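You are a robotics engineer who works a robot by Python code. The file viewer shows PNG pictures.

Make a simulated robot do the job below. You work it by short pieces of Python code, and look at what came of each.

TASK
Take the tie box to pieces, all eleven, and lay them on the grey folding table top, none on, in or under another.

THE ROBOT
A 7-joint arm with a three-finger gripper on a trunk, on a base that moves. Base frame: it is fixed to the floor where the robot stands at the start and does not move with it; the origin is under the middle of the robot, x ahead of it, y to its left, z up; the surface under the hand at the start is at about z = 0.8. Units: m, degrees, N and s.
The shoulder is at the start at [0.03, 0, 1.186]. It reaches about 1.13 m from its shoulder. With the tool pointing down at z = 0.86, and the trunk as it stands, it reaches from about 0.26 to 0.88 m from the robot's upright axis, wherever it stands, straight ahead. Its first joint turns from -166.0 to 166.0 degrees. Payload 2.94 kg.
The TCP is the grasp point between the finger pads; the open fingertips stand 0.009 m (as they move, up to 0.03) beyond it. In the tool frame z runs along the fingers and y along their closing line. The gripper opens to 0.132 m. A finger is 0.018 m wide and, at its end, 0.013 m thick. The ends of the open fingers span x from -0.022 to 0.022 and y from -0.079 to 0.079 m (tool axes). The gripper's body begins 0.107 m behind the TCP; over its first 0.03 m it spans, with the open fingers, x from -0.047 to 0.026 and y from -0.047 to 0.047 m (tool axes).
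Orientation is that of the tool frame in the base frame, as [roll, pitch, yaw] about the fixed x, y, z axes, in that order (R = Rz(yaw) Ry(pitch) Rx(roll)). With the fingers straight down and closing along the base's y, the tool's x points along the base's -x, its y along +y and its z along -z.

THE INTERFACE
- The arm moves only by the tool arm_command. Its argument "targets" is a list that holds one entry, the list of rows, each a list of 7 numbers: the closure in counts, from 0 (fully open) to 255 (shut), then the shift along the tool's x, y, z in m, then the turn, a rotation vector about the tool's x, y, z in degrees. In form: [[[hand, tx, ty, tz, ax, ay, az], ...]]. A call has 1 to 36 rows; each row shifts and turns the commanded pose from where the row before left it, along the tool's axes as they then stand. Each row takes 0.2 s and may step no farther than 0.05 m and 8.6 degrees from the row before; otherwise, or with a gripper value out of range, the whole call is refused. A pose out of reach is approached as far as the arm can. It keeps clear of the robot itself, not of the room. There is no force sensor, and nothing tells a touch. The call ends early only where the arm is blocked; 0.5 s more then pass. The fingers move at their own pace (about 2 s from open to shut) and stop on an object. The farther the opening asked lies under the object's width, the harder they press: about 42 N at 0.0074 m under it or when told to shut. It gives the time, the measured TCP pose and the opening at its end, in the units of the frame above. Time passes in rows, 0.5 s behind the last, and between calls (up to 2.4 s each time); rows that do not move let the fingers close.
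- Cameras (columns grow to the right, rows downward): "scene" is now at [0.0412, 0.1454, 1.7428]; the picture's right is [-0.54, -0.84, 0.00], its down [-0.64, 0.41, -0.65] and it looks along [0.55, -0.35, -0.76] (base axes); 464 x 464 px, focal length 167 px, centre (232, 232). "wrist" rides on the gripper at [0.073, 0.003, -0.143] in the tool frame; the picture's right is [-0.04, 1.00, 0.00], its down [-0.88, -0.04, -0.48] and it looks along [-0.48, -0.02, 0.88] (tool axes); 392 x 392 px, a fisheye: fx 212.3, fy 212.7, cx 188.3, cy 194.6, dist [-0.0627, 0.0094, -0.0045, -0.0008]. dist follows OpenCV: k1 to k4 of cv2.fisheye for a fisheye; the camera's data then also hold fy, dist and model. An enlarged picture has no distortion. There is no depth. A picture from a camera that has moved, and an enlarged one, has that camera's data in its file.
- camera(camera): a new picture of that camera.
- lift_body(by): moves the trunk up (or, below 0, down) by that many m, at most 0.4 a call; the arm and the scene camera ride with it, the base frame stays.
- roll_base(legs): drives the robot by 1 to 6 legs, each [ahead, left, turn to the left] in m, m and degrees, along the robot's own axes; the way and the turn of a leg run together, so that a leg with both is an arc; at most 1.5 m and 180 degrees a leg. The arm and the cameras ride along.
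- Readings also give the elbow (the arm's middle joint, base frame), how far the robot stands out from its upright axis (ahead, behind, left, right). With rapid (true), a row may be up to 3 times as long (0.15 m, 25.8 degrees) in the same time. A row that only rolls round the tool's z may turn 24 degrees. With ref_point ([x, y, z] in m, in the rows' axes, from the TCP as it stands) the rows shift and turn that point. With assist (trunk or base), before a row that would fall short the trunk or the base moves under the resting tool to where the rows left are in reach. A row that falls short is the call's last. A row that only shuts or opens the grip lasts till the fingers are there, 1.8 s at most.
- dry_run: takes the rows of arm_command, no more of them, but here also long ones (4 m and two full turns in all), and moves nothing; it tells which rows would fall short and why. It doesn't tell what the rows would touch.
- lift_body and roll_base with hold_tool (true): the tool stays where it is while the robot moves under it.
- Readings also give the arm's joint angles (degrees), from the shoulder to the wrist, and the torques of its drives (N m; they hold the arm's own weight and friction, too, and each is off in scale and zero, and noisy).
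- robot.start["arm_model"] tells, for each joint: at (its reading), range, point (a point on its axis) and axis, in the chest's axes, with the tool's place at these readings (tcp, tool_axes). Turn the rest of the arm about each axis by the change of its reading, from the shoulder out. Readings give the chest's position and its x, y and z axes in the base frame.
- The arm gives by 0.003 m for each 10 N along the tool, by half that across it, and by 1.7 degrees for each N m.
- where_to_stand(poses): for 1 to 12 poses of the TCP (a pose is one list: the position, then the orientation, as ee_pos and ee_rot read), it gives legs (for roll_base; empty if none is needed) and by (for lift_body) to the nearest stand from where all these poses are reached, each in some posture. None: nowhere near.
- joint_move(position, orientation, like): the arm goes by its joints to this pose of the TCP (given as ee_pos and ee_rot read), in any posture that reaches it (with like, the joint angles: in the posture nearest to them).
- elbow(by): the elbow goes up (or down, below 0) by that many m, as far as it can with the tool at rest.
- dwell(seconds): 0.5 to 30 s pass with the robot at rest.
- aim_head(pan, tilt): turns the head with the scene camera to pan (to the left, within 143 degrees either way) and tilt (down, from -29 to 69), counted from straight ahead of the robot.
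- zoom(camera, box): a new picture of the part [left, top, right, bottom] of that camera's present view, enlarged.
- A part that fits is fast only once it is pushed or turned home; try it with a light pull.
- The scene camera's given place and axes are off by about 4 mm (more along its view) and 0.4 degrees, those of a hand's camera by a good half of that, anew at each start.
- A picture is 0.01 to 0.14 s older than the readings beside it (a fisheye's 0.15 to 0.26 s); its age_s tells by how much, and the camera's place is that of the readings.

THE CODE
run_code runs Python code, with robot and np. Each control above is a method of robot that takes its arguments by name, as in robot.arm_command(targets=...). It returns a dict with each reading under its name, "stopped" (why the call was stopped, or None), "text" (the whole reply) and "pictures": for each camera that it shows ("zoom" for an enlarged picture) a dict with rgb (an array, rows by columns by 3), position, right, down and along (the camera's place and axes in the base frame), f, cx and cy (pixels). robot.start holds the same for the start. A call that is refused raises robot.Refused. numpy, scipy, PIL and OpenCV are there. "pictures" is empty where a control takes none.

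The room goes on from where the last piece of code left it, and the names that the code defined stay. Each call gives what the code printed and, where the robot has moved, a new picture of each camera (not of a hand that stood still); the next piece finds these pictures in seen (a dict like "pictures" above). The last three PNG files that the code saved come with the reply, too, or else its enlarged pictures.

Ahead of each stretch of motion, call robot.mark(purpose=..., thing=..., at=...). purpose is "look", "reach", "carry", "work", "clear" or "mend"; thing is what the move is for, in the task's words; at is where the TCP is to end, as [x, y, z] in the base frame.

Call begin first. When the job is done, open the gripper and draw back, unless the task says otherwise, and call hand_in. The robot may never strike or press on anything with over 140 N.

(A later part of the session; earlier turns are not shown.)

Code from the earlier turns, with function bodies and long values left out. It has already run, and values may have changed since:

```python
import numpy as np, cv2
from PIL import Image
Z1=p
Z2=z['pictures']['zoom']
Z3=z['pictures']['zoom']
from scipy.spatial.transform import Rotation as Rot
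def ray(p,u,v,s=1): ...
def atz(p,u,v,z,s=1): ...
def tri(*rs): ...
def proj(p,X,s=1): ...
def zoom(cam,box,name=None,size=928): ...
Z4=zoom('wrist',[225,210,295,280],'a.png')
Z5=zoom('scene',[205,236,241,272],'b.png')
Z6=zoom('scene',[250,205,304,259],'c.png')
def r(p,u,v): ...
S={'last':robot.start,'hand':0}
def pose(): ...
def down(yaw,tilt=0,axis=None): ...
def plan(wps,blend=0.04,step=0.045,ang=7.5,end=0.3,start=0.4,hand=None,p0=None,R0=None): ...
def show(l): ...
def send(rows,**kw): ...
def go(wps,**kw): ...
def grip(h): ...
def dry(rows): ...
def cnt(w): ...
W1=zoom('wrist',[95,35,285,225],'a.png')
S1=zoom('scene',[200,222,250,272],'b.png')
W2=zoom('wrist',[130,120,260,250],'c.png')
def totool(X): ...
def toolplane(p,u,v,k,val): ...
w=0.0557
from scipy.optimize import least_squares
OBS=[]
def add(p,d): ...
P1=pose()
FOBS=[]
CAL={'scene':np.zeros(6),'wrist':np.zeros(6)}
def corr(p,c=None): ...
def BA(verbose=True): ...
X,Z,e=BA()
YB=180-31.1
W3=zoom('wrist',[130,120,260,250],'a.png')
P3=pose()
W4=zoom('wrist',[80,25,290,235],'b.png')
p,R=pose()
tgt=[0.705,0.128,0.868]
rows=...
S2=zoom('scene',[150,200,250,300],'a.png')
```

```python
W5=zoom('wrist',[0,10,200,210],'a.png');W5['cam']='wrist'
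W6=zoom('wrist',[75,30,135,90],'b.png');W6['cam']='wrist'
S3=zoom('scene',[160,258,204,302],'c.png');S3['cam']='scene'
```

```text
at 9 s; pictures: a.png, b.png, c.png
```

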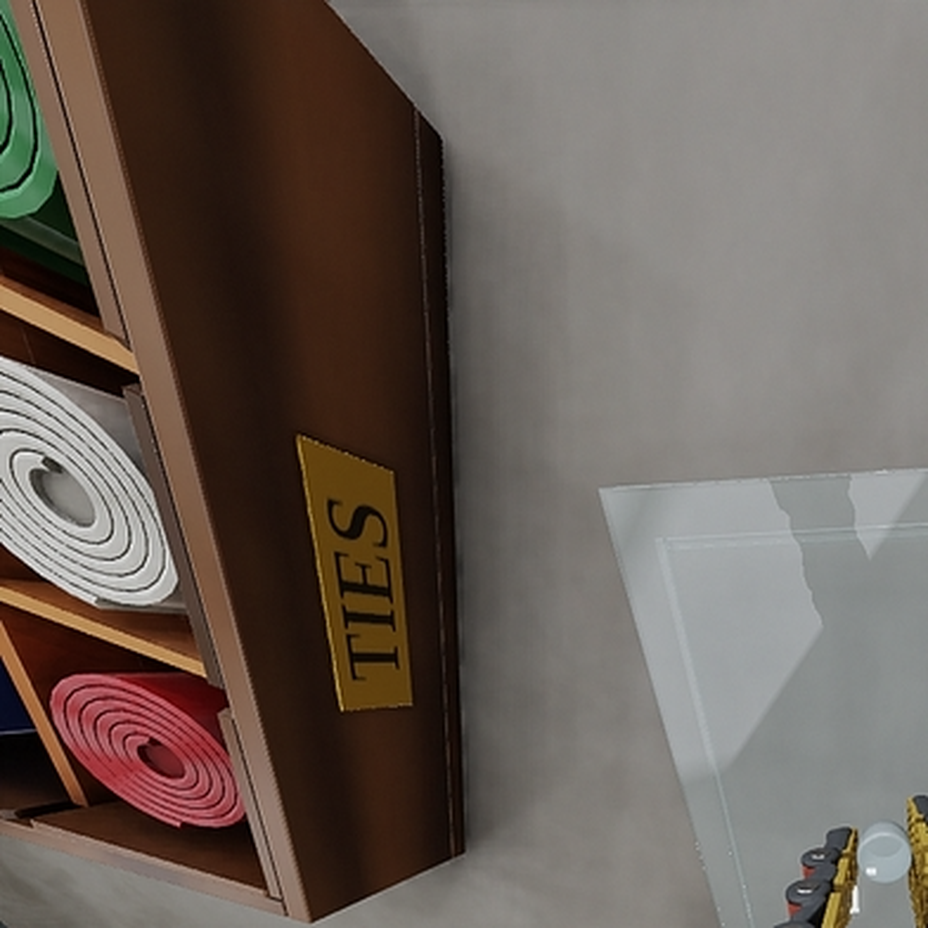

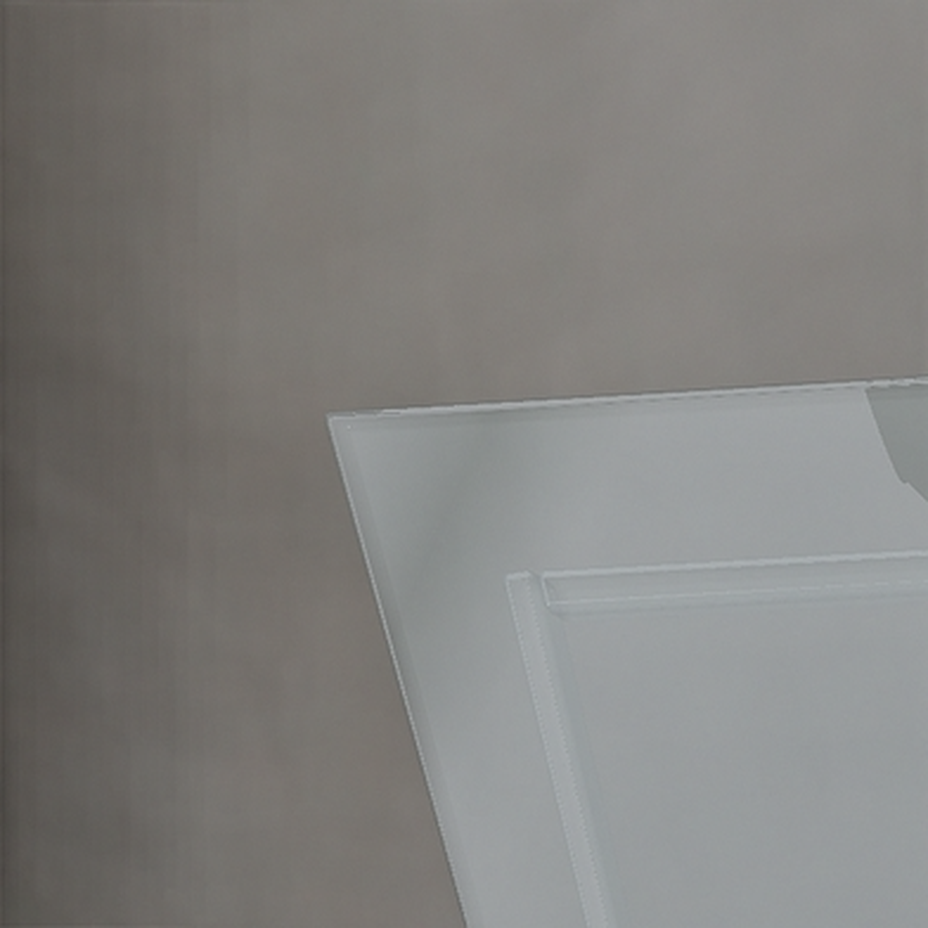

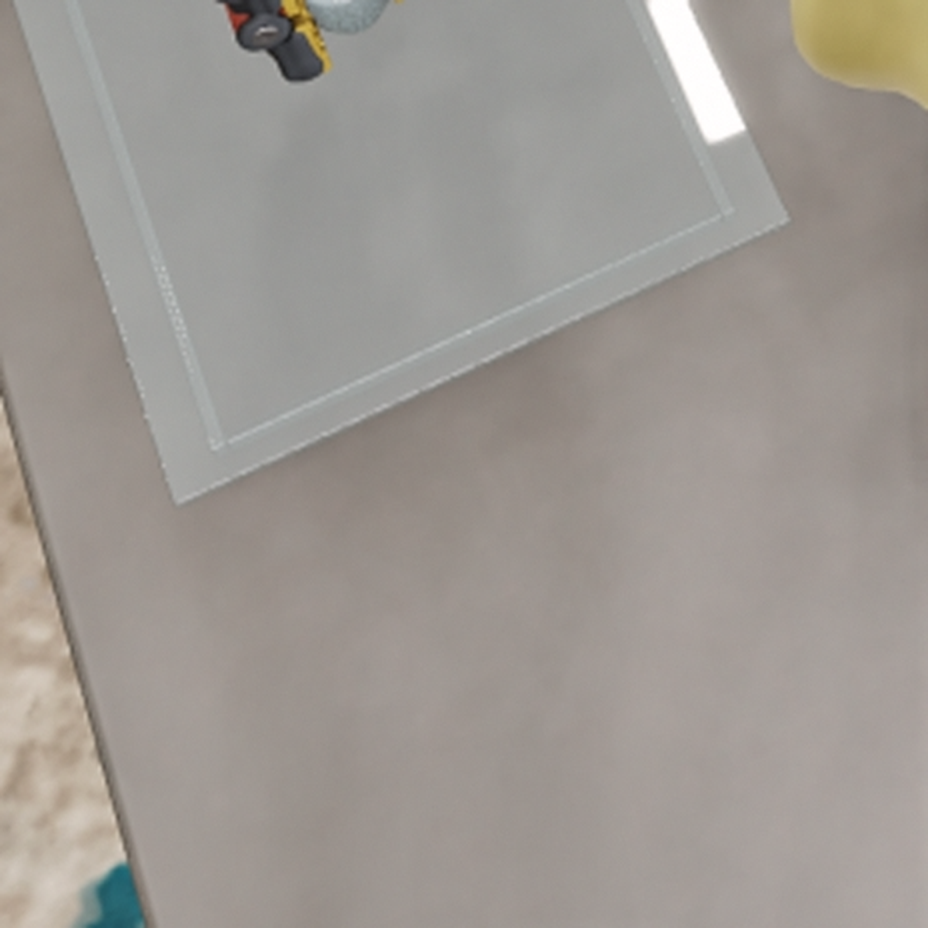

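```python
add(W4,{'lnr':(90,235),'lnl':(843,192),'purple':(355,567),'green':(604,555),'gapn':(480,577)})
add(W3,{'knob':(418,453),'gapn':(399,46),'gapf':(423,553)})
add(W2,{'gapf':(397,414)});add(Z4,{'gapf':(599,261)});add(Z5,{'gapf':(463,375)})
add(W1,{'gapn':(435,523)})
add(W5,{'red':(181,827),'white':(96,607),'bnl':(442,139)})
add(Z1,{'bnl':(244,735)}); add(S2,{'bnl':(548,744)})
OBS[:]=[o for o in OBS if not (o[1]=='gapf' and o[0] is not W2 and o[0] is not W3)]
add(Z4,{'gapf2':(599,261)});add(Z5,{'gapf2':(463,375)});add(W2,{'gapf2':(399,449)});add(W3,{'gapf2':(425,596)})
X,Z,e=BA()
def rc(p,u,v): return ray(corr(p),u,v,p['s'])
def az(p,u,v,z):
    o,d=rc(p,u,v); return o+d*(z-o[2])/d[2]
def atxy(p,u,v,xy):
    o,d=rc(p,u,v); t=((np.array(xy[:2])-o[:2])@d[:2])/(d[:2]@d[:2]); return o+t*d
print('bottom fl',atxy(W5,465,853,X['lfl']),'top fl',atxy(W5,312,922,X['lfl']),'bottom nl',atxy(W5,442,139,X['lnl']))
zt=pose()[0][2]-(0.9098-0.876)
a=az(W6,327,414,zt);print('lid top corner',a,'plate bottom',atxy(W6,349,426,a))
b=az(W6,541,571,zt-0.004);print(b)
a=az(W6,548,603,zt-0.004);print(a,'lip bottom',atxy(W6,567,616,a))
print([az(S2,*u,zt) for u in [(75,458),(172,759),(440,636)]],[az(S2,*u,0.802) for u in [(40,505),(155,927)]])
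```

```text
scene [0.0005 0.0003 0.0006] [ 0.1124  0.2654 -0.0462]
wrist [ 0.0011 -0.0009 -0.0014] [-0.257  -0.0725 -0.3131]
blue [ 0.6151 -0.207   0.8653]
bnl [0.4806 0.0234 0.8008]
bnr [ 0.3903 -0.1286  0.8009]
gapf [ 0.573  -0.1353  0.8635]
gapf2 [ 0.5816 -0.1403  0.8592]
gapn [ 0.5026 -0.0925  0.8963]
green [ 0.5222 -0.0587  0.8616]
knob [ 0.5441 -0.1177  0.8978]
lfl [ 0.6988 -0.1072  0.8753]
lfr [ 0.6077 -0.2589  0.877 ]
lnl [0.4803 0.0232 0.8742]
lnr [ 0.3887 -0.1287  0.8745]
purple [ 0.4813 -0.1272  0.8613]
red [ 0.6563 -0.1389  0.8642]
white [ 0.5889 -0.0992  0.8636]
yellow [ 0.5479 -0.1664  0.8645]
{'z56': np.float64(0.027728526129892357)} rms 0.7659483051286762 max 3.887694971173527
bottom fl [ 0.699  -0.1071  0.8027] top fl [ 0.6983 -0.1073  0.8727] bottom nl [0.4803 0.0232 0.8004]
lid top corner [0.571  0.0517 0.8342] plate bottom [0.571  0.0518 0.8304]
[0.5848 0.0675 0.8302]
[0.5876 0.0673 0.8302] lip bottom [0.5879 0.0672 0.8254]
[array([0.8354, 0.2082, 0.8342]), array([0.5814, 0.2253, 0.8342]), array([0.5698, 0.0515, 0.8342])] [array([0.8362, 0.2433, 0.802 ]), array([0.5043, 0.2712, 0.802 ])]
at 9 s; pictures: none, as the robot has not moved
```

```python
OBS[:]=[o for o in OBS if o[1] not in('gapn','gapf')]
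X,Z,e=BA(False)
BC=np.mean([X[k] for k in('lfl','lfr','lnl','lnr')],0)[:2]
d=(X['lfl']-X['lnl']+X['lfr']-X['lnr'])[:2]; BA_=np.arctan2(d[1],d[0]); print(BC,np.degrees(BA_),np.linalg.norm(d)/2,np.linalg.norm(X['lnl']-X['lnr']))
def B(u,v,z): 
    c,s=np.cos(BA_),np.sin(BA_); return np.array([BC[0]+c*u-s*v,BC[1]+s*u+c*v,z])
def toB(X):
    c,s=np.cos(BA_),np.sin(BA_); d=np.array(X[:2])-BC; return np.array([c*d[0]+s*d[1],-s*d[0]+c*d[1],X[2]])
def rect(p,z,uc=0,vc=0,half=0.14,n=1120,grid=0.01):
    """top view: up=+u, left=+v"""
    q=corr(p); g=(np.arange(n)+0.5)/n*2*half-half
    U=uc-g[:,None]+0*g[None,:]; V=vc-g[None,:]+0*g[:,None]
    c,s=np.cos(BA_),np.sin(BA_)
    P=np.stack([BC[0]+c*U-s*V,BC[1]+s*U+c*V,z+0*U],-1)-q['position']
    a=P@q['along']; mx=q['cx']+q['f']*(P@q['right'])/a; my=q['cy']+q['f']*(P@q['down'])/a
    im=cv2.remap(p['rgb'],mx.astype('f4'),my.astype('f4'),cv2.INTER_CUBIC)
    if grid:
        for k in np.arange(-0.3,0.3,grid):
            x=int(round((half-(k-vc))/2/half*n)); y=int(round((half-(k-uc))/2/half*n))
            if 0<=x<n: cv2.line(im,(x,0),(x,12),(255,255,0),1); cv2.putText(im,'%d'%round(k*1000),(x-10,24),0,0.35,(255,255,0),1)
            if 0<=y<n: cv2.line(im,(0,y),(12,y),(255,255,0),1); cv2.putText(im,'%d'%round(k*1000),(14,y+4),0,0.35,(255,255,0),1)
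    return im
Image.fromarray(rect(W1,0.863)).save('a.png')
Image.fromarray(rect(W5,0.863)).save('b.png')
```

```text
[ 0.5439 -0.1179] -30.765434506263475 0.254543980241881 0.17737592002977562
at 9 s; pictures: a.png, b.png
```

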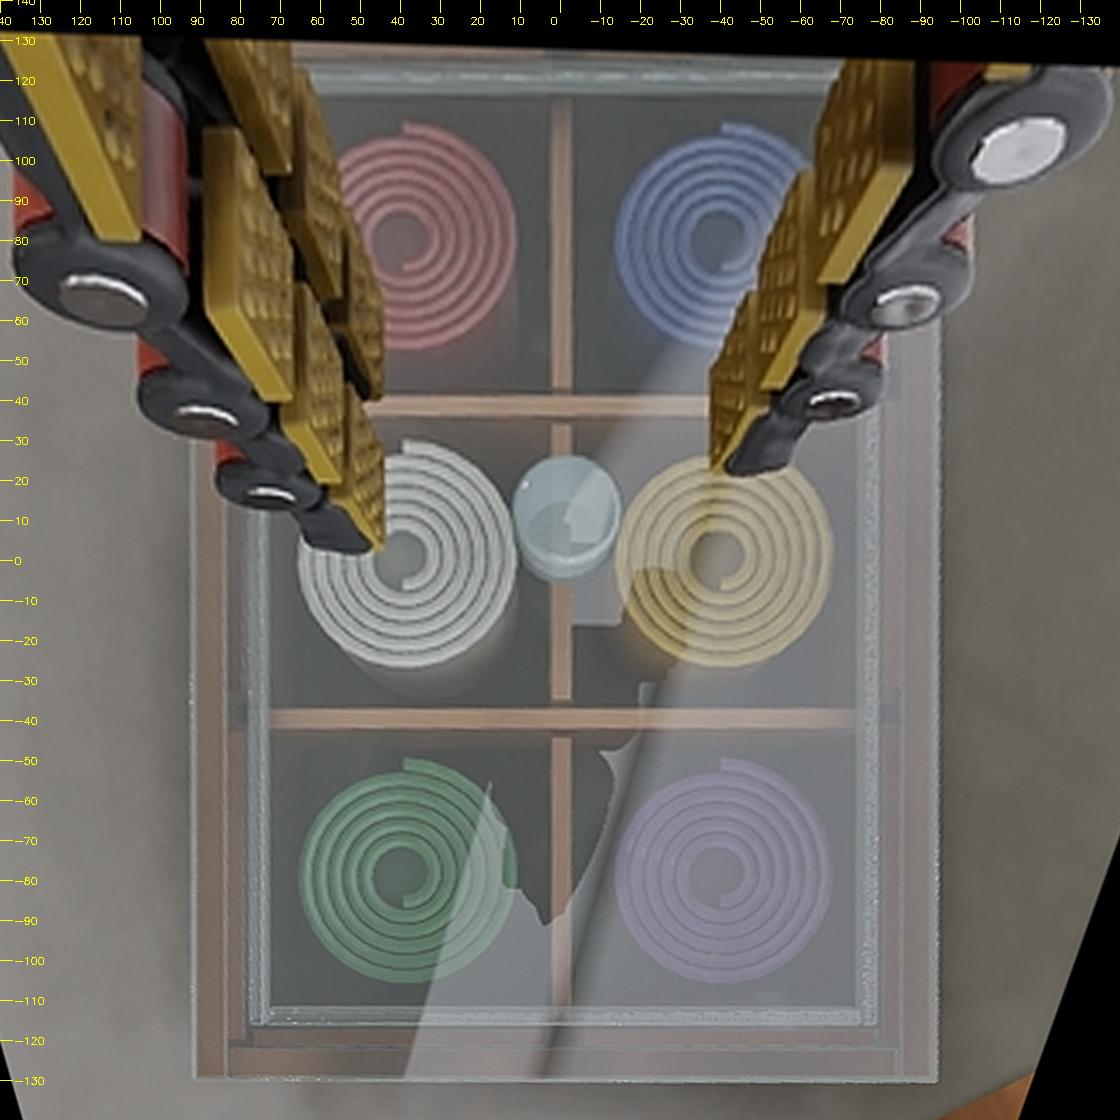

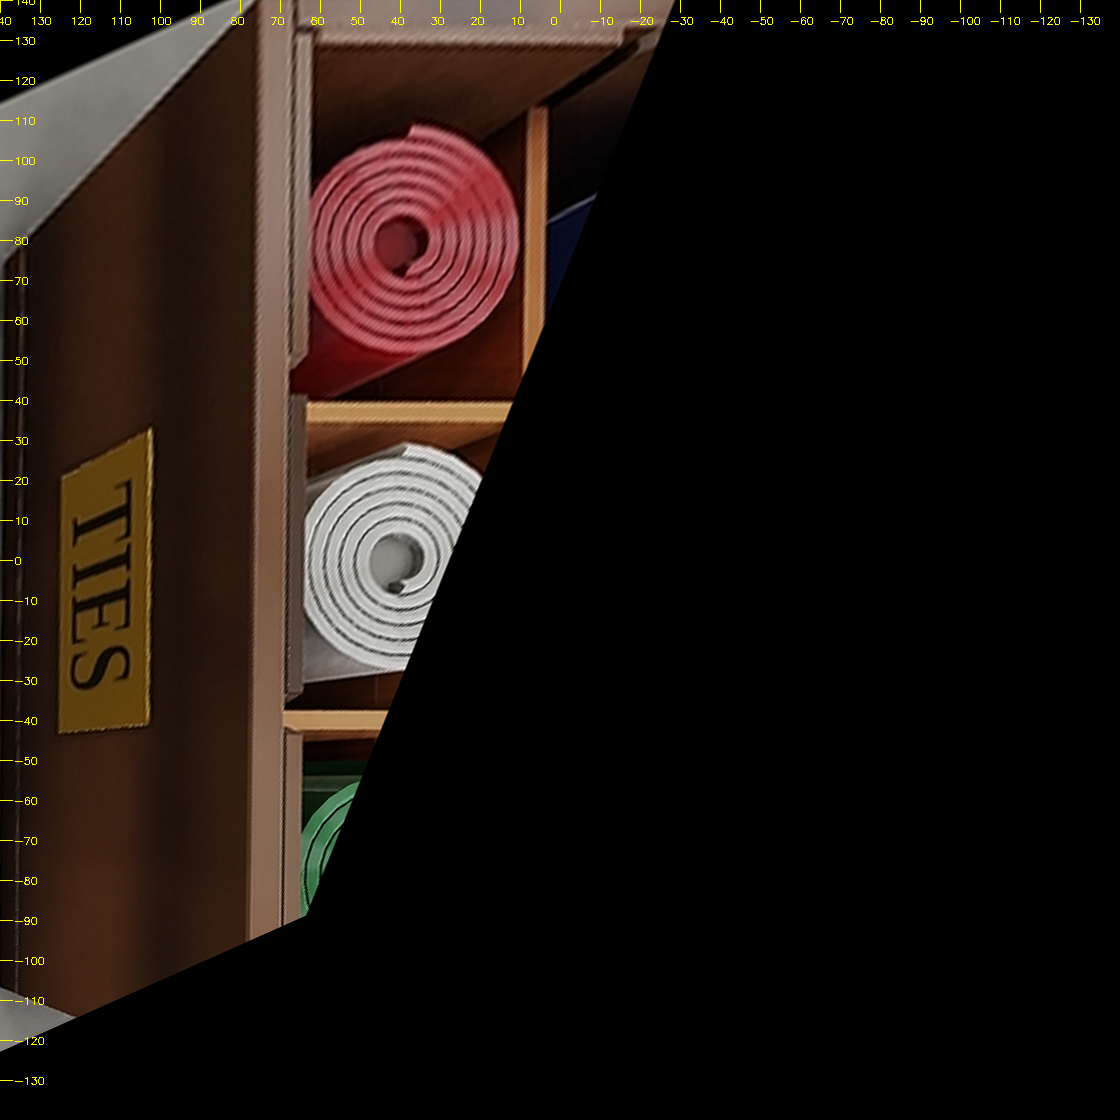

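```python
from scipy.optimize import minimize, differential_evolution
ZD=0.860; ZW=0.8715; RT=0.027
def finger_pts(rho=0.002,th=0.0128):
    # cross-section outline (x,y) y=0 pad face, z=0 at tip, negative up the finger
    o=[(x,0) for x in np.linspace(-.009,.009,7)]
    for sx in(-1,1):
        o+=[(sx*.009,y) for y in np.linspace(0.002,th-rho,4)]
        o+=[(sx*(.009-rho+rho*np.cos(a)),th-rho+rho*np.sin(a)) for a in(np.pi/4,np.pi/2)]
    o+=[(x,th) for x in np.linspace(-.004,.004,3)]
    P=[]
    for z in np.arange(0.002,0.022,0.002): P+=[(x,y,-z) for x,y in o]
    P+=[(x,y,0) for x in np.linspace(-.009,.009,7) for y in np.linspace(0,th-rho,5)]
    for a in np.linspace(0,np.pi,7):
        P+=[(x,0.0115+0.008*np.cos(a),-0.029+0.008*np.sin(a)) for x in(-.009,0,.009)]
    return np.array(P)
FP=finger_pts()
def hand_pts(w):
    return np.vstack([FP*[1,1,1]+[.013,w/2,0],FP+[-.013,w/2,0],FP*[1,-1,1]+[0,-w/2,0]])
def sdbox(P,lo,hi):
    q=np.maximum(np.array(lo)-P,P-np.array(hi)); return np.linalg.norm(np.maximum(q,0),axis=1)+np.minimum(q.max(1),0)
def sdcyl(P,c,R,zt):
    q=np.stack([np.hypot(P[:,0]-c[0],P[:,1]-c[1])-R,P[:,2]-zt],1); return np.linalg.norm(np.maximum(q,0),axis=1)+np.minimum(q.max(1),0)
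UI,VI=0.1165,0.077
WALLS=[((UI,-.09,.8),(.128,.09,ZW)),((-.128,-.09,.8),(-UI,.09,ZW)),((-.128,VI,.8),(.128,.089,ZW)),((-.128,-.089,.8),(.128,-VI,ZW))]
DIVS=[((-.12,-.0025,.8),(.12,.0025,ZD)),((.0372,-.08,.8),(.0422,.08,ZD)),((-.0422,-.08,.8),(-.0372,.08,ZD))]
TIES={'white':(0,.0397),'yellow':(0,-.0397),'red':(.0794,.0397),'blue':(.0794,-.0397),'green':(-.0794,.0397),'purple':(-.0794,-.0397)}
def gR(psi,phi):  # box frame; phi>0: tool +x side lower
    return Rot.from_euler('xyz',[180,0,psi],degrees=True)*Rot.from_euler('y',-phi,degrees=True)
def gpose(tie,psi,phi,xc,e,dy=0,dx=0):
    R=gR(psi,phi); R0=gR(psi,0); c=np.r_[TIES[tie],ZD-e]+R0.apply([dx,dy,0])
    return c-R.apply([xc,0,0]),R   # centre of the tip plane
def clear(tie,psi,phi,xc,e,w,dy=0,others=None):
    p,R=gpose(tie,psi,phi,xc,e,dy); P=R.apply(hand_pts(w))+p
    d=[sdbox(P,*b).min() for b in WALLS+DIVS]+[sdcyl(P,TIES[k],RT+.001,0.863).min() for k in (others if others is not None else TIES) if k!=tie]
    return min(d)
print(gR(0,20).apply([1,0,0]))
for tie,psis in [('white',[45,135,225,315]),('red',[45,135,225,315])]:
  for ps in psis:
    for sg in(1,-1):
      out=[]
      for phi in(15,25,35):
        best=None
        for e in np.arange(0.001,0.012,0.001):
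            f=lambda x:-clear(tie,x[0],sg*phi,sg*np.clip(x[1],.005,.009),e,0.058)
            m=min(((f([a,b]),a,b) for a in np.arange(ps-20,ps+21,2.5) for b in(.005,.007,.009)))
            if -m[0]>=0.0003: best=(round(e*1000),round(-m[0]*1000,1),m[1],m[2])
            else: break
        out.append((phi,best and tuple(float(b) for b in best)))
      print(tie,ps,sg,out)
```

```text
[ 0.9397 -0.     -0.342 ]
white 45 1 [(15, (3.0, 0.4, 32.5, 0.009)), (25, (3.0, 0.5, 37.5, 0.009)), (35, None)]
white 45 -1 [(15, (3.0, 0.4, 57.5, 0.009)), (25, (5.0, 0.5, 55.0, 0.009)), (35, (4.0, 0.3, 60.0, 0.009))]
white 135 1 [(15, (3.0, 0.4, 122.5, 0.009)), (25, (1.0, 0.9, 117.5, 0.009)), (35, None)]
white 135 -1 [(15, None), (25, None), (35, None)]
white 225 1 [(15, None), (25, None), (35, None)]
white 225 -1 [(15, (3.0, 0.4, 237.5, 0.009)), (25, (1.0, 0.9, 242.5, 0.009)), (35, None)]
white 315 1 [(15, (3.0, 0.4, 302.5, 0.009)), (25, (5.0, 0.5, 302.5, 0.009)), (35, (4.0, 0.3, 300.0, 0.009))]
white 315 -1 [(15, (3.0, 0.4, 322.5, 0.009)), (25, (3.0, 0.5, 322.5, 0.009)), (35, None)]
red 45 1 [(15, (3.0, 0.4, 32.5, 0.009)), (25, None), (35, None)]
red 45 -1 [(15, None), (25, None), (35, None)]
red 135 1 [(15, None), (25, None), (35, None)]
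red 135 -1 [(15, None), (25, None), (35, None)]
red 225 1 [(15, None), (25, None), (35, None)]
red 225 -1 [(15, (3.0, 0.4, 237.5, 0.009)), (25, None), (35, None)]
red 315 1 [(15, (3.0, 0.4, 302.5, 0.009)), (25, (1.0, 0.5, 305.0, 0.009)), (35, None)]
red 315 -1 [(15, (3.0, 0.4, 327.5, 0.009)), (25, (2.0, 0.5, 325.0, 0.009)), (35, None)]
at 9 s; pictures: none, as the robot has not moved
```

```python
P0=(np.array(robot.start['ee_pos']),Rot.from_euler('xyz',robot.start['ee_rot'],degrees=True))
def tp(p,PR,u,v,k,val):
    o,d=rc(p,u,v); P,R=PR; o=R.inv().apply(o-P); d=R.inv().apply(d); return o+d*(val-o[k])/d[k]
for n,p,PR,pts in [('open',Z3,P0,[(383,336),(483,400),(637,498),(253,294)]),('56',W2,P1,[(782,307),(857,398),(629,251)]),('56',W1,P1,[(639,686),(676,733),(729,798)]),('23',W3,P3,[(628,314),(673,405),(740,546),(499,256)])]:
    for x in(0.022,0.0235): print(n,x,[tp(p,PR,*a,0,x)[1:] for a in pts])
print('cam in tool',[PR[1].inv().apply(corr(p)['position']-PR[0]) for p,PR in[(Z3,P0),(W2,P1),(W3,P3)]])
# slanted pinch on near short divider: tool x=+v, y=+u
def dpose(L,phi,gap=0.001,u=-0.0397):
    R=gR(90,phi)
    c=np.array([u,0.0025+L,ZD+gap-L*np.tan(np.radians(phi))])  # thumb's low corner
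    return c-R.apply([0.009,0,0]),R
for phi in(20,25,30):
  for L in(0,0.005,0.01,0.015,0.02,0.024):
    p,R=dpose(L,phi); P=R.apply(hand_pts(0.010))+p
    print(phi,L,'thumb depth %.1f'%((L*np.tan(np.radians(phi))-.001)*1000),{k:round(sdcyl(P,TIES[k],RT,0.861).min()*1000,1) for k in('white','green')},'div',round(min(sdbox(P,*b).min() for b in WALLS+DIVS)*1000,1))
```

```text
open 0.022 [array([ 0.0857, -0.0109]), array([ 0.0873, -0.0382]), array([ 0.0889, -0.0656]), array([0.0708, 0.0155])]
open 0.0235 [array([ 0.0835, -0.0145]), array([ 0.085, -0.041]), array([ 0.0866, -0.0677]), array([0.069 , 0.0112])]
56 0.022 [array([0.0416, 0.0041]), array([ 0.0427, -0.0222]), array([0.0275, 0.0271])]
56 0.0235 [array([ 0.0405, -0.0001]), array([ 0.0415, -0.0257]), array([0.0268, 0.0222])]
56 0.022 [array([0.0415, 0.0035]), array([ 0.0423, -0.0233]), array([ 0.0434, -0.0493])]
56 0.0235 [array([ 0.0404, -0.0007]), array([ 0.0412, -0.0267]), array([ 0.0422, -0.052 ])]
23 0.022 [array([ 0.0245, -0.0019]), array([ 0.0254, -0.0272]), array([ 0.0261, -0.0544]), array([0.0116, 0.0207])]
23 0.0235 [array([ 0.0239, -0.0061]), array([ 0.0247, -0.0307]), array([ 0.0254, -0.0571]), array([0.0114, 0.0158])]
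cam in tool [array([ 0.0769,  0.0047, -0.1424]), array([ 0.0754,  0.0024, -0.1449]), array([ 0.0734,  0.0035, -0.1461])]
20 0 thumb depth -1.0 {'white': np.float64(5.7), 'green': np.float64(16.3)} div 1.0
20 0.005 thumb depth 0.8 {'white': np.float64(2.1), 'green': np.float64(11.8)} div 0.9
20 0.01 thumb depth 2.6 {'white': np.float64(-0.8), 'green': np.float64(7.5)} div 1.5
20 0.015 thumb depth 4.5 {'white': np.float64(-3.0), 'green': np.float64(3.6)} div 1.0
20 0.02 thumb depth 6.3 {'white': np.float64(-4.6), 'green': np.float64(0.4)} div 1.2
20 0.024 thumb depth 7.7 {'white': np.float64(-5.1), 'green': np.float64(-1.7)} div 1.0
25 0 thumb depth -1.0 {'white': np.float64(5.3), 'green': np.float64(15.8)} div 1.0
25 0.005 thumb depth 1.3 {'white': np.float64(1.5), 'green': np.float64(11.2)} div 0.9
25 0.01 thumb depth 3.7 {'white': np.float64(-1.2), 'green': np.float64(6.8)} div 1.4
25 0.015 thumb depth 6.0 {'white': np.float64(-3.4), 'green': np.float64(2.7)} div 0.9
25 0.02 thumb depth 8.3 {'white': np.float64(-4.9), 'green': np.float64(-0.3)} div 1.0
25 0.024 thumb depth 10.2 {'white': np.float64(-5.1), 'green': np.float64(-2.2)} div 1.4
30 0 thumb depth -1.0 {'white': np.float64(4.8), 'green': np.float64(15.3)} div 1.0
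30 0.005 thumb depth 1.9 {'white': np.float64(0.9), 'green': np.float64(10.4)} div 0.9
30 0.01 thumb depth 4.8 {'white': np.float64(-1.8), 'green': np.float64(5.9)} div 1.2
30 0.015 thumb depth 7.7 {'white': np.float64(-3.9), 'green': np.float64(1.6)} div 1.2
30 0.02 thumb depth 10.5 {'white': np.float64(-5.0), 'green': np.float64(-1.2)} div 1.1
30 0.024 thumb depth 12.9 {'white': np.float64(-5.1), 'green': np.float64(-3.2)} div 1.1
at 9 s; pictures: none, as the robot has not moved
```

```python
P5=pose()
CT=[]
for p,PR in[(Z3,P0),(W2,P1),(W3,P3),(W5,P5)]:
    M=np.array([p['right'],p['down'],p['along']],float).T
    CT.append((PR[1].inv().apply(p['position']-PR[0]),PR[1].inv()*Rot.from_matrix(M)))
    print(CT[-1][0],CT[-1][1].as_matrix().T.ravel())
cpos=np.array([0.073,0.003,-0.143]); crot=Rot.concatenate([c[1] for c in CT]).mean()
print([np.degrees((crot.inv()*c[1]).as_rotvec()) for c in CT])
def intool(p,c):
    q=dict(p); M=crot.as_matrix(); q['position']=cpos+M@c[:3]; q['right'],q['down'],q['along']=(M@Rot.from_rotvec(c[3:]).as_matrix()).T; return q
# features: pad tip corners and knuckle caps
F=[]
def ff(p,w,key,lst):
    for uv,x,side,kind in lst: F.append((p,w,key,uv,x,side,kind))
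ff(Z3,.1318,0,[((253,294),.022,1,'tip'),((240,372),.004,1,'tip'),((233,405),-.004,1,'tip'),((223,470),-.022,1,'tip'),((383,336),.013,1,'k0'),((483,400),.013,1,'k1'),((637,498),.013,1,'k2')])
ff(W2,.0557,1,[((629,251),.022,1,'tip'),((627,368),.004,1,'tip'),((624,440),-.004,1,'tip'),((621,550),-.022,1,'tip'),((203,364),.009,-1,'tip'),((215,476),-.009,-1,'tip'),((782,307),.013,1,'k0'),((857,398),.013,1,'k1'),((53,445),0,-1,'k0')])
ff(W1,.0557,1,[((639,686),.013,1,'k0'),((676,733),.013,1,'k1'),((729,798),.013,1,'k2'),((274,755),0,-1,'k0'),((239,810),0,-1,'k1'),((188,887),0,-1,'k2')])
ff(W3,.0227,2,[((499,256),.022,1,'tip'),((327,359),.009,-1,'tip'),((628,314),.013,1,'k0'),((673,405),.013,1,'k1'),((740,546),.013,1,'k2'),((202,439),0,-1,'k0'),((159,550),0,-1,'k1'),((100,703),0,-1,'k2')])
def fres(x):
    c=x[:6]; zt=[x[6],x[7],x[8]]; kx=x[9]; K={'k0':x[10:12],'k1':x[12:14],'k2':x[14:16]}; ty=x[16]; tx=x[17]
    e=[]
    for p,w,key,uv,fx,side,kind in F:
        if kind=='tip':
            cen=0 if side<0 else .013*np.sign(fx); Y=[cen+(fx-cen)*tx,side*(w/2+ty),zt[key]]
        else: Y=[fx+kx,side*(w/2+K[kind][0]),zt[key]-K[kind][1]]
        q=intool(p,c); e+=list((proj(q,Y,p['s'])-uv)/(p['f']*p['s'])*np.linalg.norm(Y-q['position'])/0.0004)
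    return np.r_[e,x[:3]/[.0022,.0022,.0033],x[3:6]/np.radians(.3),(x[6]-.009)/.0007,(tx-1)/.1,ty/.001]
sol=least_squares(fres,np.r_[np.zeros(6),.009,.028,.029,.0095,.0115,.029,.012,.055,.013,.08,0,1],x_scale=0.01,loss='soft_l1')
print(sol.x[:3],np.degrees(sol.x[3:6]),sol.x[6:],np.round(fres(sol.x),1))
CW=sol.x[:6]
```

```text
[ 0.0755  0.0035 -0.1416] [-0.0413  0.9991  0.0017 -0.8788 -0.0355 -0.4759 -0.4755 -0.0212  0.8795]
[ 0.074   0.0011 -0.1441] [-0.0436  0.999  -0.0017 -0.8786 -0.0392 -0.476  -0.4756 -0.0193  0.8795]
[ 0.072   0.0023 -0.1453] [-0.0407  0.9992  0.0006 -0.8796 -0.0355 -0.4743 -0.4739 -0.0198  0.8803]
[ 0.0743  0.0036 -0.1442] [-0.0446  0.999   0.0003 -0.8786 -0.0391 -0.4759 -0.4754 -0.0215  0.8795]
[array([-0.0261, -0.0407, -0.1058]), array([-0.0275,  0.0685,  0.1071]), array([ 0.0783,  0.0346, -0.1036]), array([-0.0246, -0.0624,  0.1022])]
[ 0.     -0.0007  0.0014] [ 0.1298 -0.0901 -0.2637] [0.0089 0.0292 0.0293 0.0102 0.0123 0.0288 0.013  0.0545 0.0139 0.0801
 0.     0.9422] [-0.5  0.9 -0.1 -1.6  0.5  0.4  0.2 -0.5  1.  -0.4  0.2 -0.2 -0.4  0.2
  0.3 -0.1 -0.5  2.8 -0.3 -0.3 -0.6 -0.3 -0.6 -0.3 -0.   1.2  0.1  0.4
 -0.2  0.7  0.7  0.  -0.1 -0.1 -0.1 -0.4  0.4  0.3  0.3 -0.4  0.5 -0.1
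  1.1  0.4  0.  -0.3 -0.2 -0.2 -0.1 -0.1  0.   0.4  0.  -1.1 -0.2  0.1
 -0.5 -0.1 -1.4  0.3  0.  -0.3  0.4  0.4 -0.3 -0.9 -0.1 -0.6  0. ]
at 9 s; pictures: none, as the robot has not moved
```

```python
STOPS=[]
def newstop(PR,pics,cmd=None):
    wp=[p for p in pics if p['cam']=='wrist'][0]
    M=np.array([wp['right'],wp['down'],wp['along']],float).T
    Rc=Rot.from_matrix(M)*crot.inv(); pc=np.array(wp['position'])-Rc.apply(cpos)
    STOPS.append(dict(p=PR[0],R=PR[1],pc=pc,Rc=Rc,cmd=cmd))
    for p in pics: p['stop']=len(STOPS)-1
newstop(P0,[Z1,Z2,Z3,Z4,Z5,Z6],np.array([0.3791,-0.3253,1.0524]))
newstop(P1,[W1,W2,S1],np.array([0.55,-0.115,0.965]))
newstop(P3,[W3,W4],np.array([0.5467,-0.1187,0.910]))
newstop(P5,[W5,W6,S2,S3],np.array([0.7079,0.1273,0.8682]))
for s in STOPS: print(s['p']-s['cmd'],s['pc']-s['cmd'])
FIT={}
def camfit(p,cw,cs,D):
    s=STOPS[p['stop']]; d=D[p['stop']]
    if p['cam']=='wrist':
        q=intool(p,cw); R=Rot.from_rotvec(d[3:6])*s['Rc']; q['position']=s['p']+d[:3]+R.apply(q['position'])
        for k in('right','down','along'): q[k]=R.apply(q[k])
        return q
    q=corr(p,cs); q['position']=q['position']+d[6:9]
    R=Rot.from_rotvec(d[9:12])
    for k in('right','down','along'): q[k]=R.apply(q[k])
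    return q
fx0=sol.x.copy()
def BA2(verbose=True,extra=None):
    names=sorted({o[1] for o in OBS}); ns=len(STOPS)
    X0=[]
    for n in names:
        rs=[r(p,*uv) for p,k,uv in OBS if k==n]
        X0.append(FIT['X'][n] if n in FIT.get('X',{}) else (tri(*rs)[0] if len(rs)>1 else rs[0][0]+rs[0][1]*0.2))
    x0=np.r_[fx0,np.zeros(6),np.zeros(3),np.zeros(12*ns),np.ravel(X0)]
    def res(x,out=False):
        cw=x[:6];cs=x[18:24];e0=x[24:27];D=x[27:27+12*ns].reshape(ns,12);X=dict(zip(names,x[27+12*ns:].reshape(-1,3)))
        e=list(fres(x[:18]));cache={}
        for p,k,uv in OBS:
            if id(p) not in cache: cache[id(p)]=camfit(p,cw,cs,D)
            q=cache[id(p)]; e+=list((proj(q,X[k],p['s'])-uv)/(p['f']*p['s'])*np.linalg.norm(X[k]-q['position'])/(0.0003 if p['cam']=='wrist' else 0.0006))
        for s,d in zip(STOPS,D):
            e+=list(d[:3]/.001)+list((s['p']+d[:3]-s['pc'])/.0015)+list(d[3:6]/np.radians(.12))+list(d[6:9]/.0015)+list(d[9:]/np.radians(.12))
            if s['cmd'] is not None: e+=list((s['p']+d[:3]-s['cmd']-e0)/.001)
        e+=list(cs[:3]/[.004,.004,.006])+list(cs[3:]/np.radians(.4))
        if extra: e+=extra(X)
        return (cw,cs,e0,D,X,np.array(e)) if out else np.array(e)
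    so=least_squares(res,x0,loss='soft_l1',x_scale=0.01,max_nfev=25)
    cw,cs,e0,D,X,e=res(so.x,True); FIT.update(cw=cw,cs=cs,e0=e0,D=D,X=X,f=so.x[:18])
    if verbose:
        print('wrist',cw[:3],np.degrees(cw[3:]),'scene',cs[:3],np.degrees(cs[3:]),'e0',e0,'tips',so.x[6:9])
        for d in D: print(d[:3],np.degrees(d[3:6]))
        for k in X: print(k,X[k])
        print('rms',np.sqrt((e**2).mean()),abs(e).max())
    return X
def level(X):
    e=[]
    for g in(['lfl','lfr','lnl','lnr'],['blue','red','white','yellow','green','purple'],['bnl','bnr']):
        z=np.array([X[k][2] for k in g]); e+=list((z-z.mean())/0.0003)
    return e
X=BA2(extra=level)
```

```text
[0. 0. 0.] [-0.0024  0.0004 -0.0014]
[-0.002  0.001  0.001] [-0.0037  0.      0.0022]
[-0.0029  0.0007 -0.0002] [-0.0026 -0.0002  0.002 ]
[-0.0031  0.0013 -0.0002] [-0.0043  0.0018  0.001 ]
wrist [ 0.0002 -0.0005  0.0015] [ 0.2349 -0.1469 -0.1508] scene [0.002  0.0017 0.0065] [0.0298 0.2276 0.1945] e0 [-0.0025  0.0005  0.0004] tips [0.0089 0.0295 0.0297]
[-0.0016  0.0004 -0.0003] [0.1056 0.0323 0.0348]
[-0.0004 -0.0007 -0.0001] [ 0.0048  0.0016 -0.0166]
[ 0.0002 -0.0006  0.001 ] [-0.0976  0.0156 -0.0844]
[-0.0001  0.0005  0.0005] [ 0.0027  0.0172 -0.0454]
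blue [ 0.6155 -0.208   0.8605]
bnl [0.4806 0.0229 0.7982]
bnr [ 0.3903 -0.1286  0.7987]
gapf2 [ 0.5814 -0.1411  0.8551]
green [ 0.5218 -0.0593  0.8606]
knob [ 0.5439 -0.1182  0.8947]
lfl [ 0.6987 -0.1086  0.8719]
lfr [ 0.6083 -0.26    0.872 ]
lnl [0.4808 0.0224 0.8719]
lnr [ 0.3888 -0.1287  0.8719]
purple [ 0.481  -0.1271  0.8604]
red [ 0.6565 -0.1401  0.8603]
white [ 0.5892 -0.1     0.8604]
yellow [ 0.5484 -0.1671  0.8605]
rms 0.8765925360334675 10.165754983026284
at 9 s; pictures: none, as the robot has not moved
```

```python
BC=np.mean([X[k] for k in('lfl','lfr','lnl','lnr')],0)[:2]
d=(X['lfl']-X['lnl']+X['lfr']-X['lnr'])[:2]; BA_=np.arctan2(d[1],d[0]); print(BC,np.degrees(BA_),np.linalg.norm(d)/2,np.linalg.norm(X['lnl']-X['lnr']))
ZT=0.7985; ZD=0.857; ZW=0.868
def RB(): return Rot.from_euler('z',BA_)
def adv(w): return 0.030-0.0616+np.sqrt(0.0616**2-(w/2-0.0195)**2)
def reading():
    l=S['last']; return np.array(l['ee_pos'],float),Rot.from_euler('xyz',l['ee_rot'],degrees=True)
S['est']=(STOPS[3]['p']+FIT['D'][3][:3]*0.5+np.array([0.0003,-0.0006,0]),STOPS[3]['Rc'])
def pose(): return S['est']
def send(rows,k=0.3,**kw):
    p,R=S['est']
    for i in range(0,len(rows),36):
        part=rows[i:i+36]
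        l=robot.arm_command(targets=[part],**kw); S['last']=l; S['hand']=part[-1][0]
        for w_ in part: p=p+R.apply(w_[1:4]); R=R*Rot.from_rotvec(np.radians(w_[4:7]))
        if l['stopped']: print(l['text']); k=1; break
    pr,Rr=reading(); dr=(R.inv()*Rr).as_rotvec()
    print('read-cmd mm',np.round((pr-p)*1000,1),'deg',np.round(np.degrees(dr),2))
    S['est']=(p+k*(pr-p),R*Rot.from_rotvec(k*dr)); show(l); return l
def divpose(sg,L,phi=25,gap=0.001,w=0.010,u=None):
    """sg=+1 near short (tool x=+v), -1 far short; TCP pose in base frame"""
    R=RB()*gR(90*sg,phi); u=-sg*0.0397 if u is None else u
    c=B(u,sg*(0.0025+L),ZD+gap-L*np.tan(np.radians(phi)))
    return c-R.apply([0.009,0,adv(w)]),R
p,R=pose(); R=down(175.6)
robot.mark(purpose='carry',thing='lid of the tie box',at=[p[0],p[1],0.8455])
send(plan([([p[0],p[1],0.8455],R,None)],step=0.015,end=0.2))
pe,Re=divpose(-1,0.0); pre=pe+[0,0,0.025]
robot.mark(purpose='clear',thing='lid of the tie box',at=[p[0],p[1],0.90])
grip(cnt(0.042))
p,R=pose()
rows=plan([([p[0],p[1],0.895],R,None,0.03)],end=0.9)
send(rows)
robot.mark(purpose='reach',thing='far short divider of the tie box',at=list(pre))
rows=plan([([p[0]-0.01,p[1]-0.02,0.955],down(183),cnt(0.010)),(pre+[0,0,0.045],Re,None),(pre,Re,None,0.025)],blend=0.04)
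dry(rows)
l=send(rows)
```

```text
[ 0.5441 -0.1187] -30.937183383941996 0.2550420405730424 0.17691498767117528
read-cmd mm [-0.   0.7  0.4] deg [ 0.1 -0.  -0.2]
pos [0.705, 0.129, 0.8459] rot [-179.9, 0.0, 175.8] w 0.0227 stopped None q [-10.8, 40.4, 29.4, 67.5, -0.1, 42.4, 15.1] tq [-0.68, -37.4, -25.21, -12.32, 0.24, 0.14, 0.0]
read-cmd mm [0.2 0.  1. ] deg [ 0.07  0.1  -0.14]
pos [0.7052, 0.1285, 0.8466] rot [-179.9, -0.1, 175.8] w 0.0421 stopped None q [-10.8, 40.5, 29.3, 67.3, -0.1, 42.5, 15.1] tq [-0.16, -35.88, -23.89, -11.54, 0.03, 0.06, 0.1]
read-cmd mm [0.1 0.8 0.3] deg [ 0.05 -0.03 -0.1 ]
pos [0.7052, 0.1293, 0.8953] rot [-179.9, 0.0, 175.8] w 0.0421 stopped None q [-10.8, 36.6, 28.2, 69.0, -0.1, 45.9, 15.1] tq [-0.97, -35.39, -23.9, -12.12, 0.13, -0.01, 0.08]
13 every row is in reach
read-cmd mm [-0.2  2.1 -1.2] deg [-0.03 -0.    0.15]
pos [0.5748, -0.1424, 0.9112] rot [179.9, 25.0, -121.1] w 0.01 stopped None q [26.5, 13.4, 48.4, 83.3, 40.8, 40.3, -118.3] tq [-0.41, -27.35, -21.27, -9.96, 0.69, 0.47, 0.06]
at 16 s; pictures: scene, wrist
```

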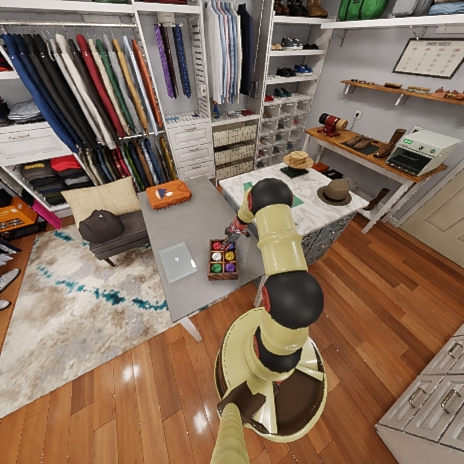

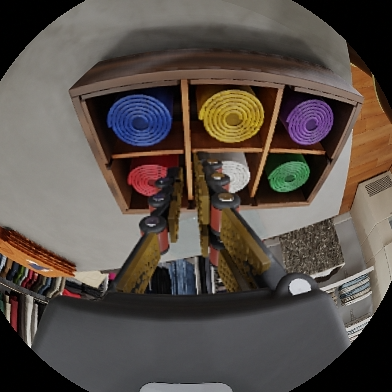

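```python
def zw(box,name=None):
    p=zoom('wrist',box,name); p['cam']='wrist'; return p
def zs(box,name=None):
    p=zoom('scene',box,name); p['cam']='scene'; return p
P6=reading()
W7=zw([95,60,285,250],'a.png')
W8=zw([150,110,240,200],'b.png')
S4=zs([200,222,260,282],'c.png')
```

```text
at 16 s; pictures: a.png, b.png, c.png
```

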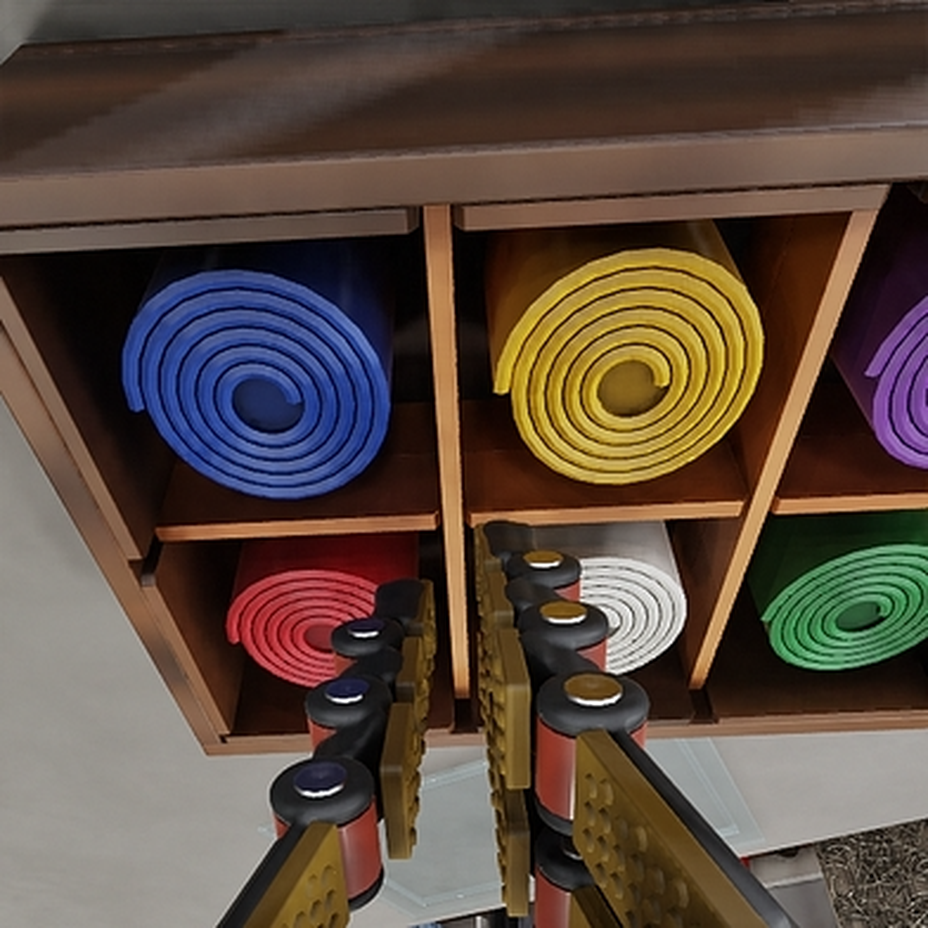

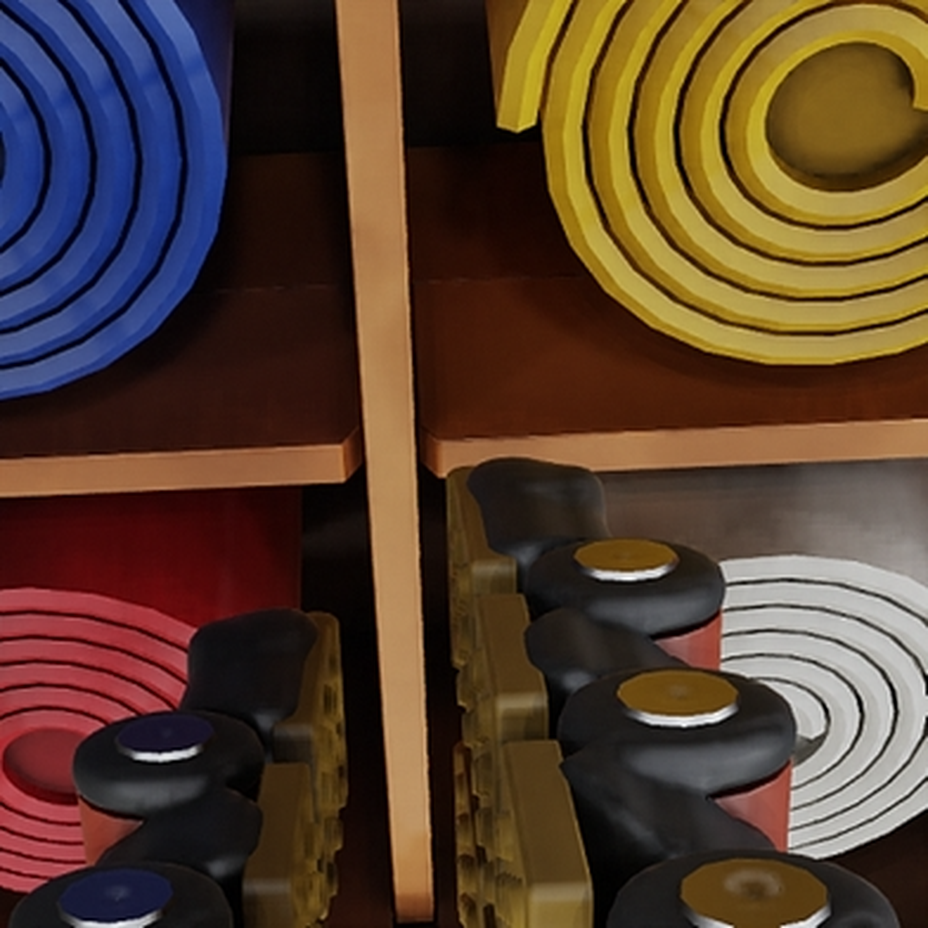

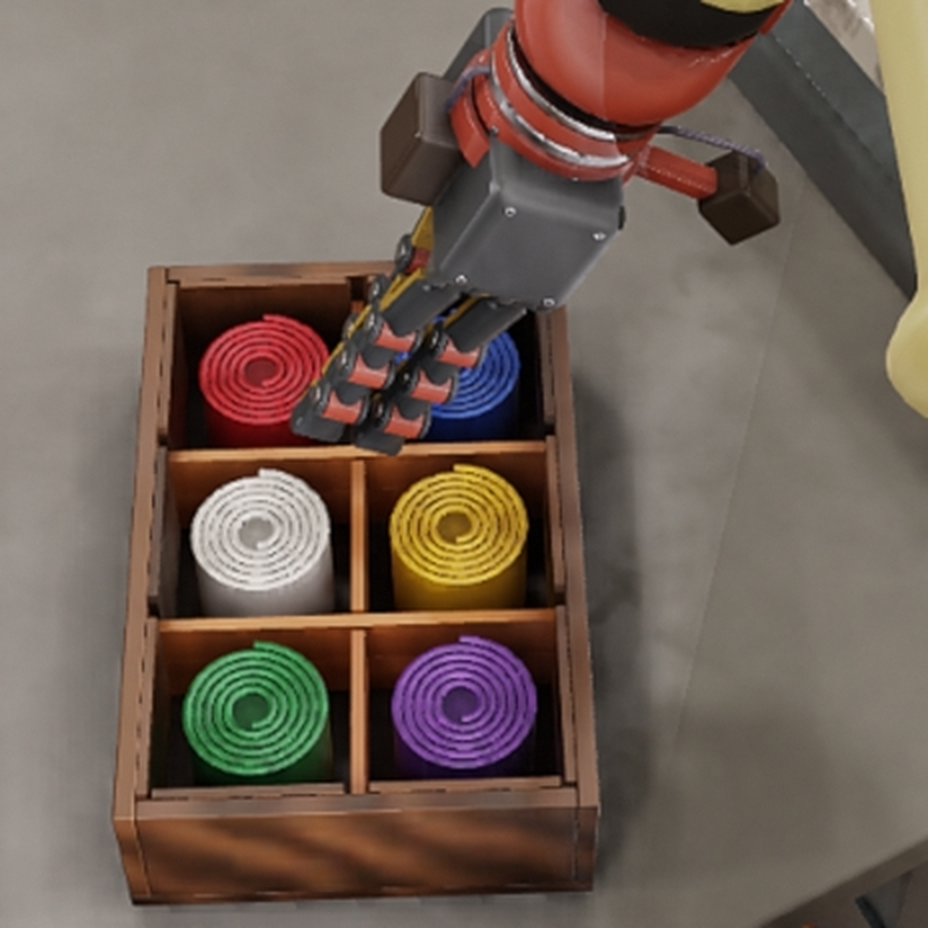

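```python
newstop(P6,[W7,W8,S4],pre+np.array([0.0025,-0.0005,-0.0004]))
OBS[:]=[o for o in OBS if not(o[1]=='gapf2' and (o[0] is Z4 or o[0] is Z5))]
add(W7,{'blue':(129,411),'red':(228,643),'purple':(866,377),'gapn':(778,505),'gapn2':(742,509)})
add(W8,{'yellow':(499,128),'gapf':(441,458),'gapf2':(344,463)})
add(W3,{'gapf':(423,553),'gapn':(399,46),'gapn2':(402,101)});add(W2,{'gapf':(397,414),'gapn2':(380,37)});add(W4,{'gapn':(480,577),'gapn2':(482,603)})
add(S4,{'red':(264,314),'white':(259,469),'yellow':(454,464),'green':(254,641),'purple':(459,636),'bnl':(133,903),'bnr':(593,888)})
ff(W8,.010,3,[])
X=BA2(extra=level)
cw,cs,D=FIT['cw'],FIT['cs'],FIT['D']
for p_,k,uv in OBS:
    q=camfit(p_,cw,cs,D); e_=(proj(q,X[k],p_['s'])-uv)/(p_['f']*p_['s'])*np.linalg.norm(X[k]-q['position'])*1000
    if abs(e_).max()>0.9: print(p_['cam'],p_['stop'],k,np.round(e_,1))
for k in X: print(k,toB(X[k]))
pt=STOPS[4]['p']+D[4][:3]; print('tcp fit',pt,'est',S['est'][0],'pre',pre)
q=intool(W8,cw)
for Y in[(.022,.005,adv(.01)),(.009,-.005,adv(.01)),(.0232,.0173,adv(.01)-.0288),(.0102,-.0173,adv(.01)-.0288)]: print(proj(q,Y,W8['s']))
```

```text
wrist [ 0.0001 -0.0003 -0.0005] [ 0.1493 -0.1068 -0.1712] scene [0.0016 0.0007 0.0056] [0.0498 0.2218 0.1677] e0 [-0.0025  0.0008  0.0003] tips [0.008  0.0286 0.0289]
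[-0.001   0.001  -0.0003] [0.1078 0.0282 0.0468]
[-0.0002 -0.0003 -0.    ] [ 0.021  -0.0323 -0.0086]
[ 0.0006 -0.0002  0.0011] [-0.0575  0.0276 -0.0611]
[-0.0001  0.0005  0.0007] [-0.0465 -0.0119 -0.0067]
[-0.0012 -0.0021  0.0001] [-0.004   0.0219  0.015 ]
blue [ 0.6155 -0.207   0.8631]
bnl [0.481  0.023  0.8009]
bnr [ 0.3905 -0.1282  0.801 ]
gapf [ 0.5735 -0.1359  0.8584]
gapf2 [ 0.5811 -0.1401  0.8577]
gapn [ 0.5062 -0.0956  0.8576]
gapn2 [ 0.5136 -0.0996  0.8578]
green [ 0.5217 -0.0586  0.8629]
knob [ 0.5434 -0.1172  0.8981]
lfl [ 0.6987 -0.1078  0.8742]
lfr [ 0.6086 -0.2592  0.8743]
lnl [0.4806 0.0228 0.8743]
lnr [ 0.3889 -0.1281  0.8742]
purple [ 0.4811 -0.1262  0.863 ]
red [ 0.6563 -0.1394  0.863 ]
white [ 0.5892 -0.0992  0.863 ]
yellow [ 0.5483 -0.1665  0.863 ]
rms 0.8304108037399539 9.15134335387198
wrist 0 lfl [1.1 2.7]
blue [ 0.1066 -0.039   0.8631]
bnl [-0.127   0.0891  0.8009]
bnr [-0.127  -0.0871  0.801 ]
gapf [0.034  0.0004 0.8584]
gapf2 [0.0427 0.0006 0.8577]
gapn [-0.0444  0.0004  0.8576]
gapn2 [-0.0361  0.0007  0.8578]
green [-0.0502  0.04    0.8629]
knob [-0.0014  0.0009  0.8981]
lfl [0.1269 0.0888 0.8742]
lfr [ 0.1275 -0.0873  0.8743]
lnl [-0.1273  0.0888  0.8743]
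lnr [-0.1283 -0.0878  0.8742]
purple [-0.0503 -0.0388  0.863 ]
red [0.1068 0.0399 0.863 ]
white [0.0286 0.0399 0.863 ]
yellow [ 0.0281 -0.0388  0.863 ]
tcp fit [ 0.5736 -0.1445  0.9113] est [ 0.5749 -0.1439  0.9121] pre [ 0.575  -0.1445  0.9124]
[445.3168 465.206 ]
[339.0437 609.6982]
[617.8684 556.5037]
[170.3726 733.0155]
at 16 s; pictures: none, as the robot has not moved
```

```python
OBS[:]=[o for o in OBS if not(o[1]=='lfl' and o[0] is Z3)]
X=BA2(False,extra=level); D=FIT['D']
BC=np.mean([X[k] for k in('lfl','lfr','lnl','lnr')],0)[:2]
d=(X['lfl']-X['lnl']+X['lfr']-X['lnr'])[:2]; BA_=np.arctan2(d[1],d[0])
print(BC,np.degrees(BA_),FIT['f'][6:9],[toB(X[k]) for k in('gapf','gapf2','gapn','gapn2','bnl','white')])
ZD=float(np.mean([X[k][2] for k in('gapf','gapf2','gapn','gapn2')])); ZT=float(X['bnl'][2]); ZW=float(X['lnl'][2]-0.004)
S['est']=(STOPS[4]['p']+D[4][:3],Rot.from_rotvec(D[4][3:6])*STOPS[4]['Rc'])
uf=0.5*(toB(X['gapf'])[0]+toB(X['gapf2'])[0]); un=0.5*(toB(X['gapn'])[0]+toB(X['gapn2'])[0]); print(ZD,ZT,uf,un,S['est'][0])
p0_,Re=divpose(-1,0.001,u=uf,gap=0.0008); p1_,_=divpose(-1,0.020,u=uf,gap=0.0008)
robot.mark(purpose='reach',thing='far short divider of the tie box',at=list(p1_))
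rows=plan([(p0_,Re,None,0.012),(p1_,Re,None,0.005)],blend=0.003)
print(len(rows)); l=send(rows)
W9=zw([140,100,270,230],'a.png'); S5=zs([208,238,244,274],'b.png')
```

```text
[ 0.5442 -0.118 ] -30.864114654621037 [0.008  0.0286 0.0289] [array([ 0.0343, -0.0003,  0.8584]), array([ 0.043 , -0.0001,  0.8576]), array([-0.0441, -0.0002,  0.8576]), array([-0.0357,  0.0001,  0.8577]), array([-0.1266,  0.0887,  0.8009]), array([0.0289, 0.0392, 0.863 ])]
0.8578147396583322 0.8009470100034821 0.038649426659407224 -0.039914538636179844 [ 0.5736 -0.1446  0.9112]
8
read-cmd mm [1.9 0.2 0.4] deg [0.42 0.   0.03]
pos [0.5658, -0.1602, 0.8791] rot [-179.6, 25.0, -120.9] w 0.01 stopped None q [28.5, 15.6, 50.7, 81.6, 42.7, 38.7, -123.0] tq [-0.38, -27.49, -21.56, -8.63, 0.53, 0.42, 0.11]
at 18 s; pictures: scene, wrist, a.png, b.png
```

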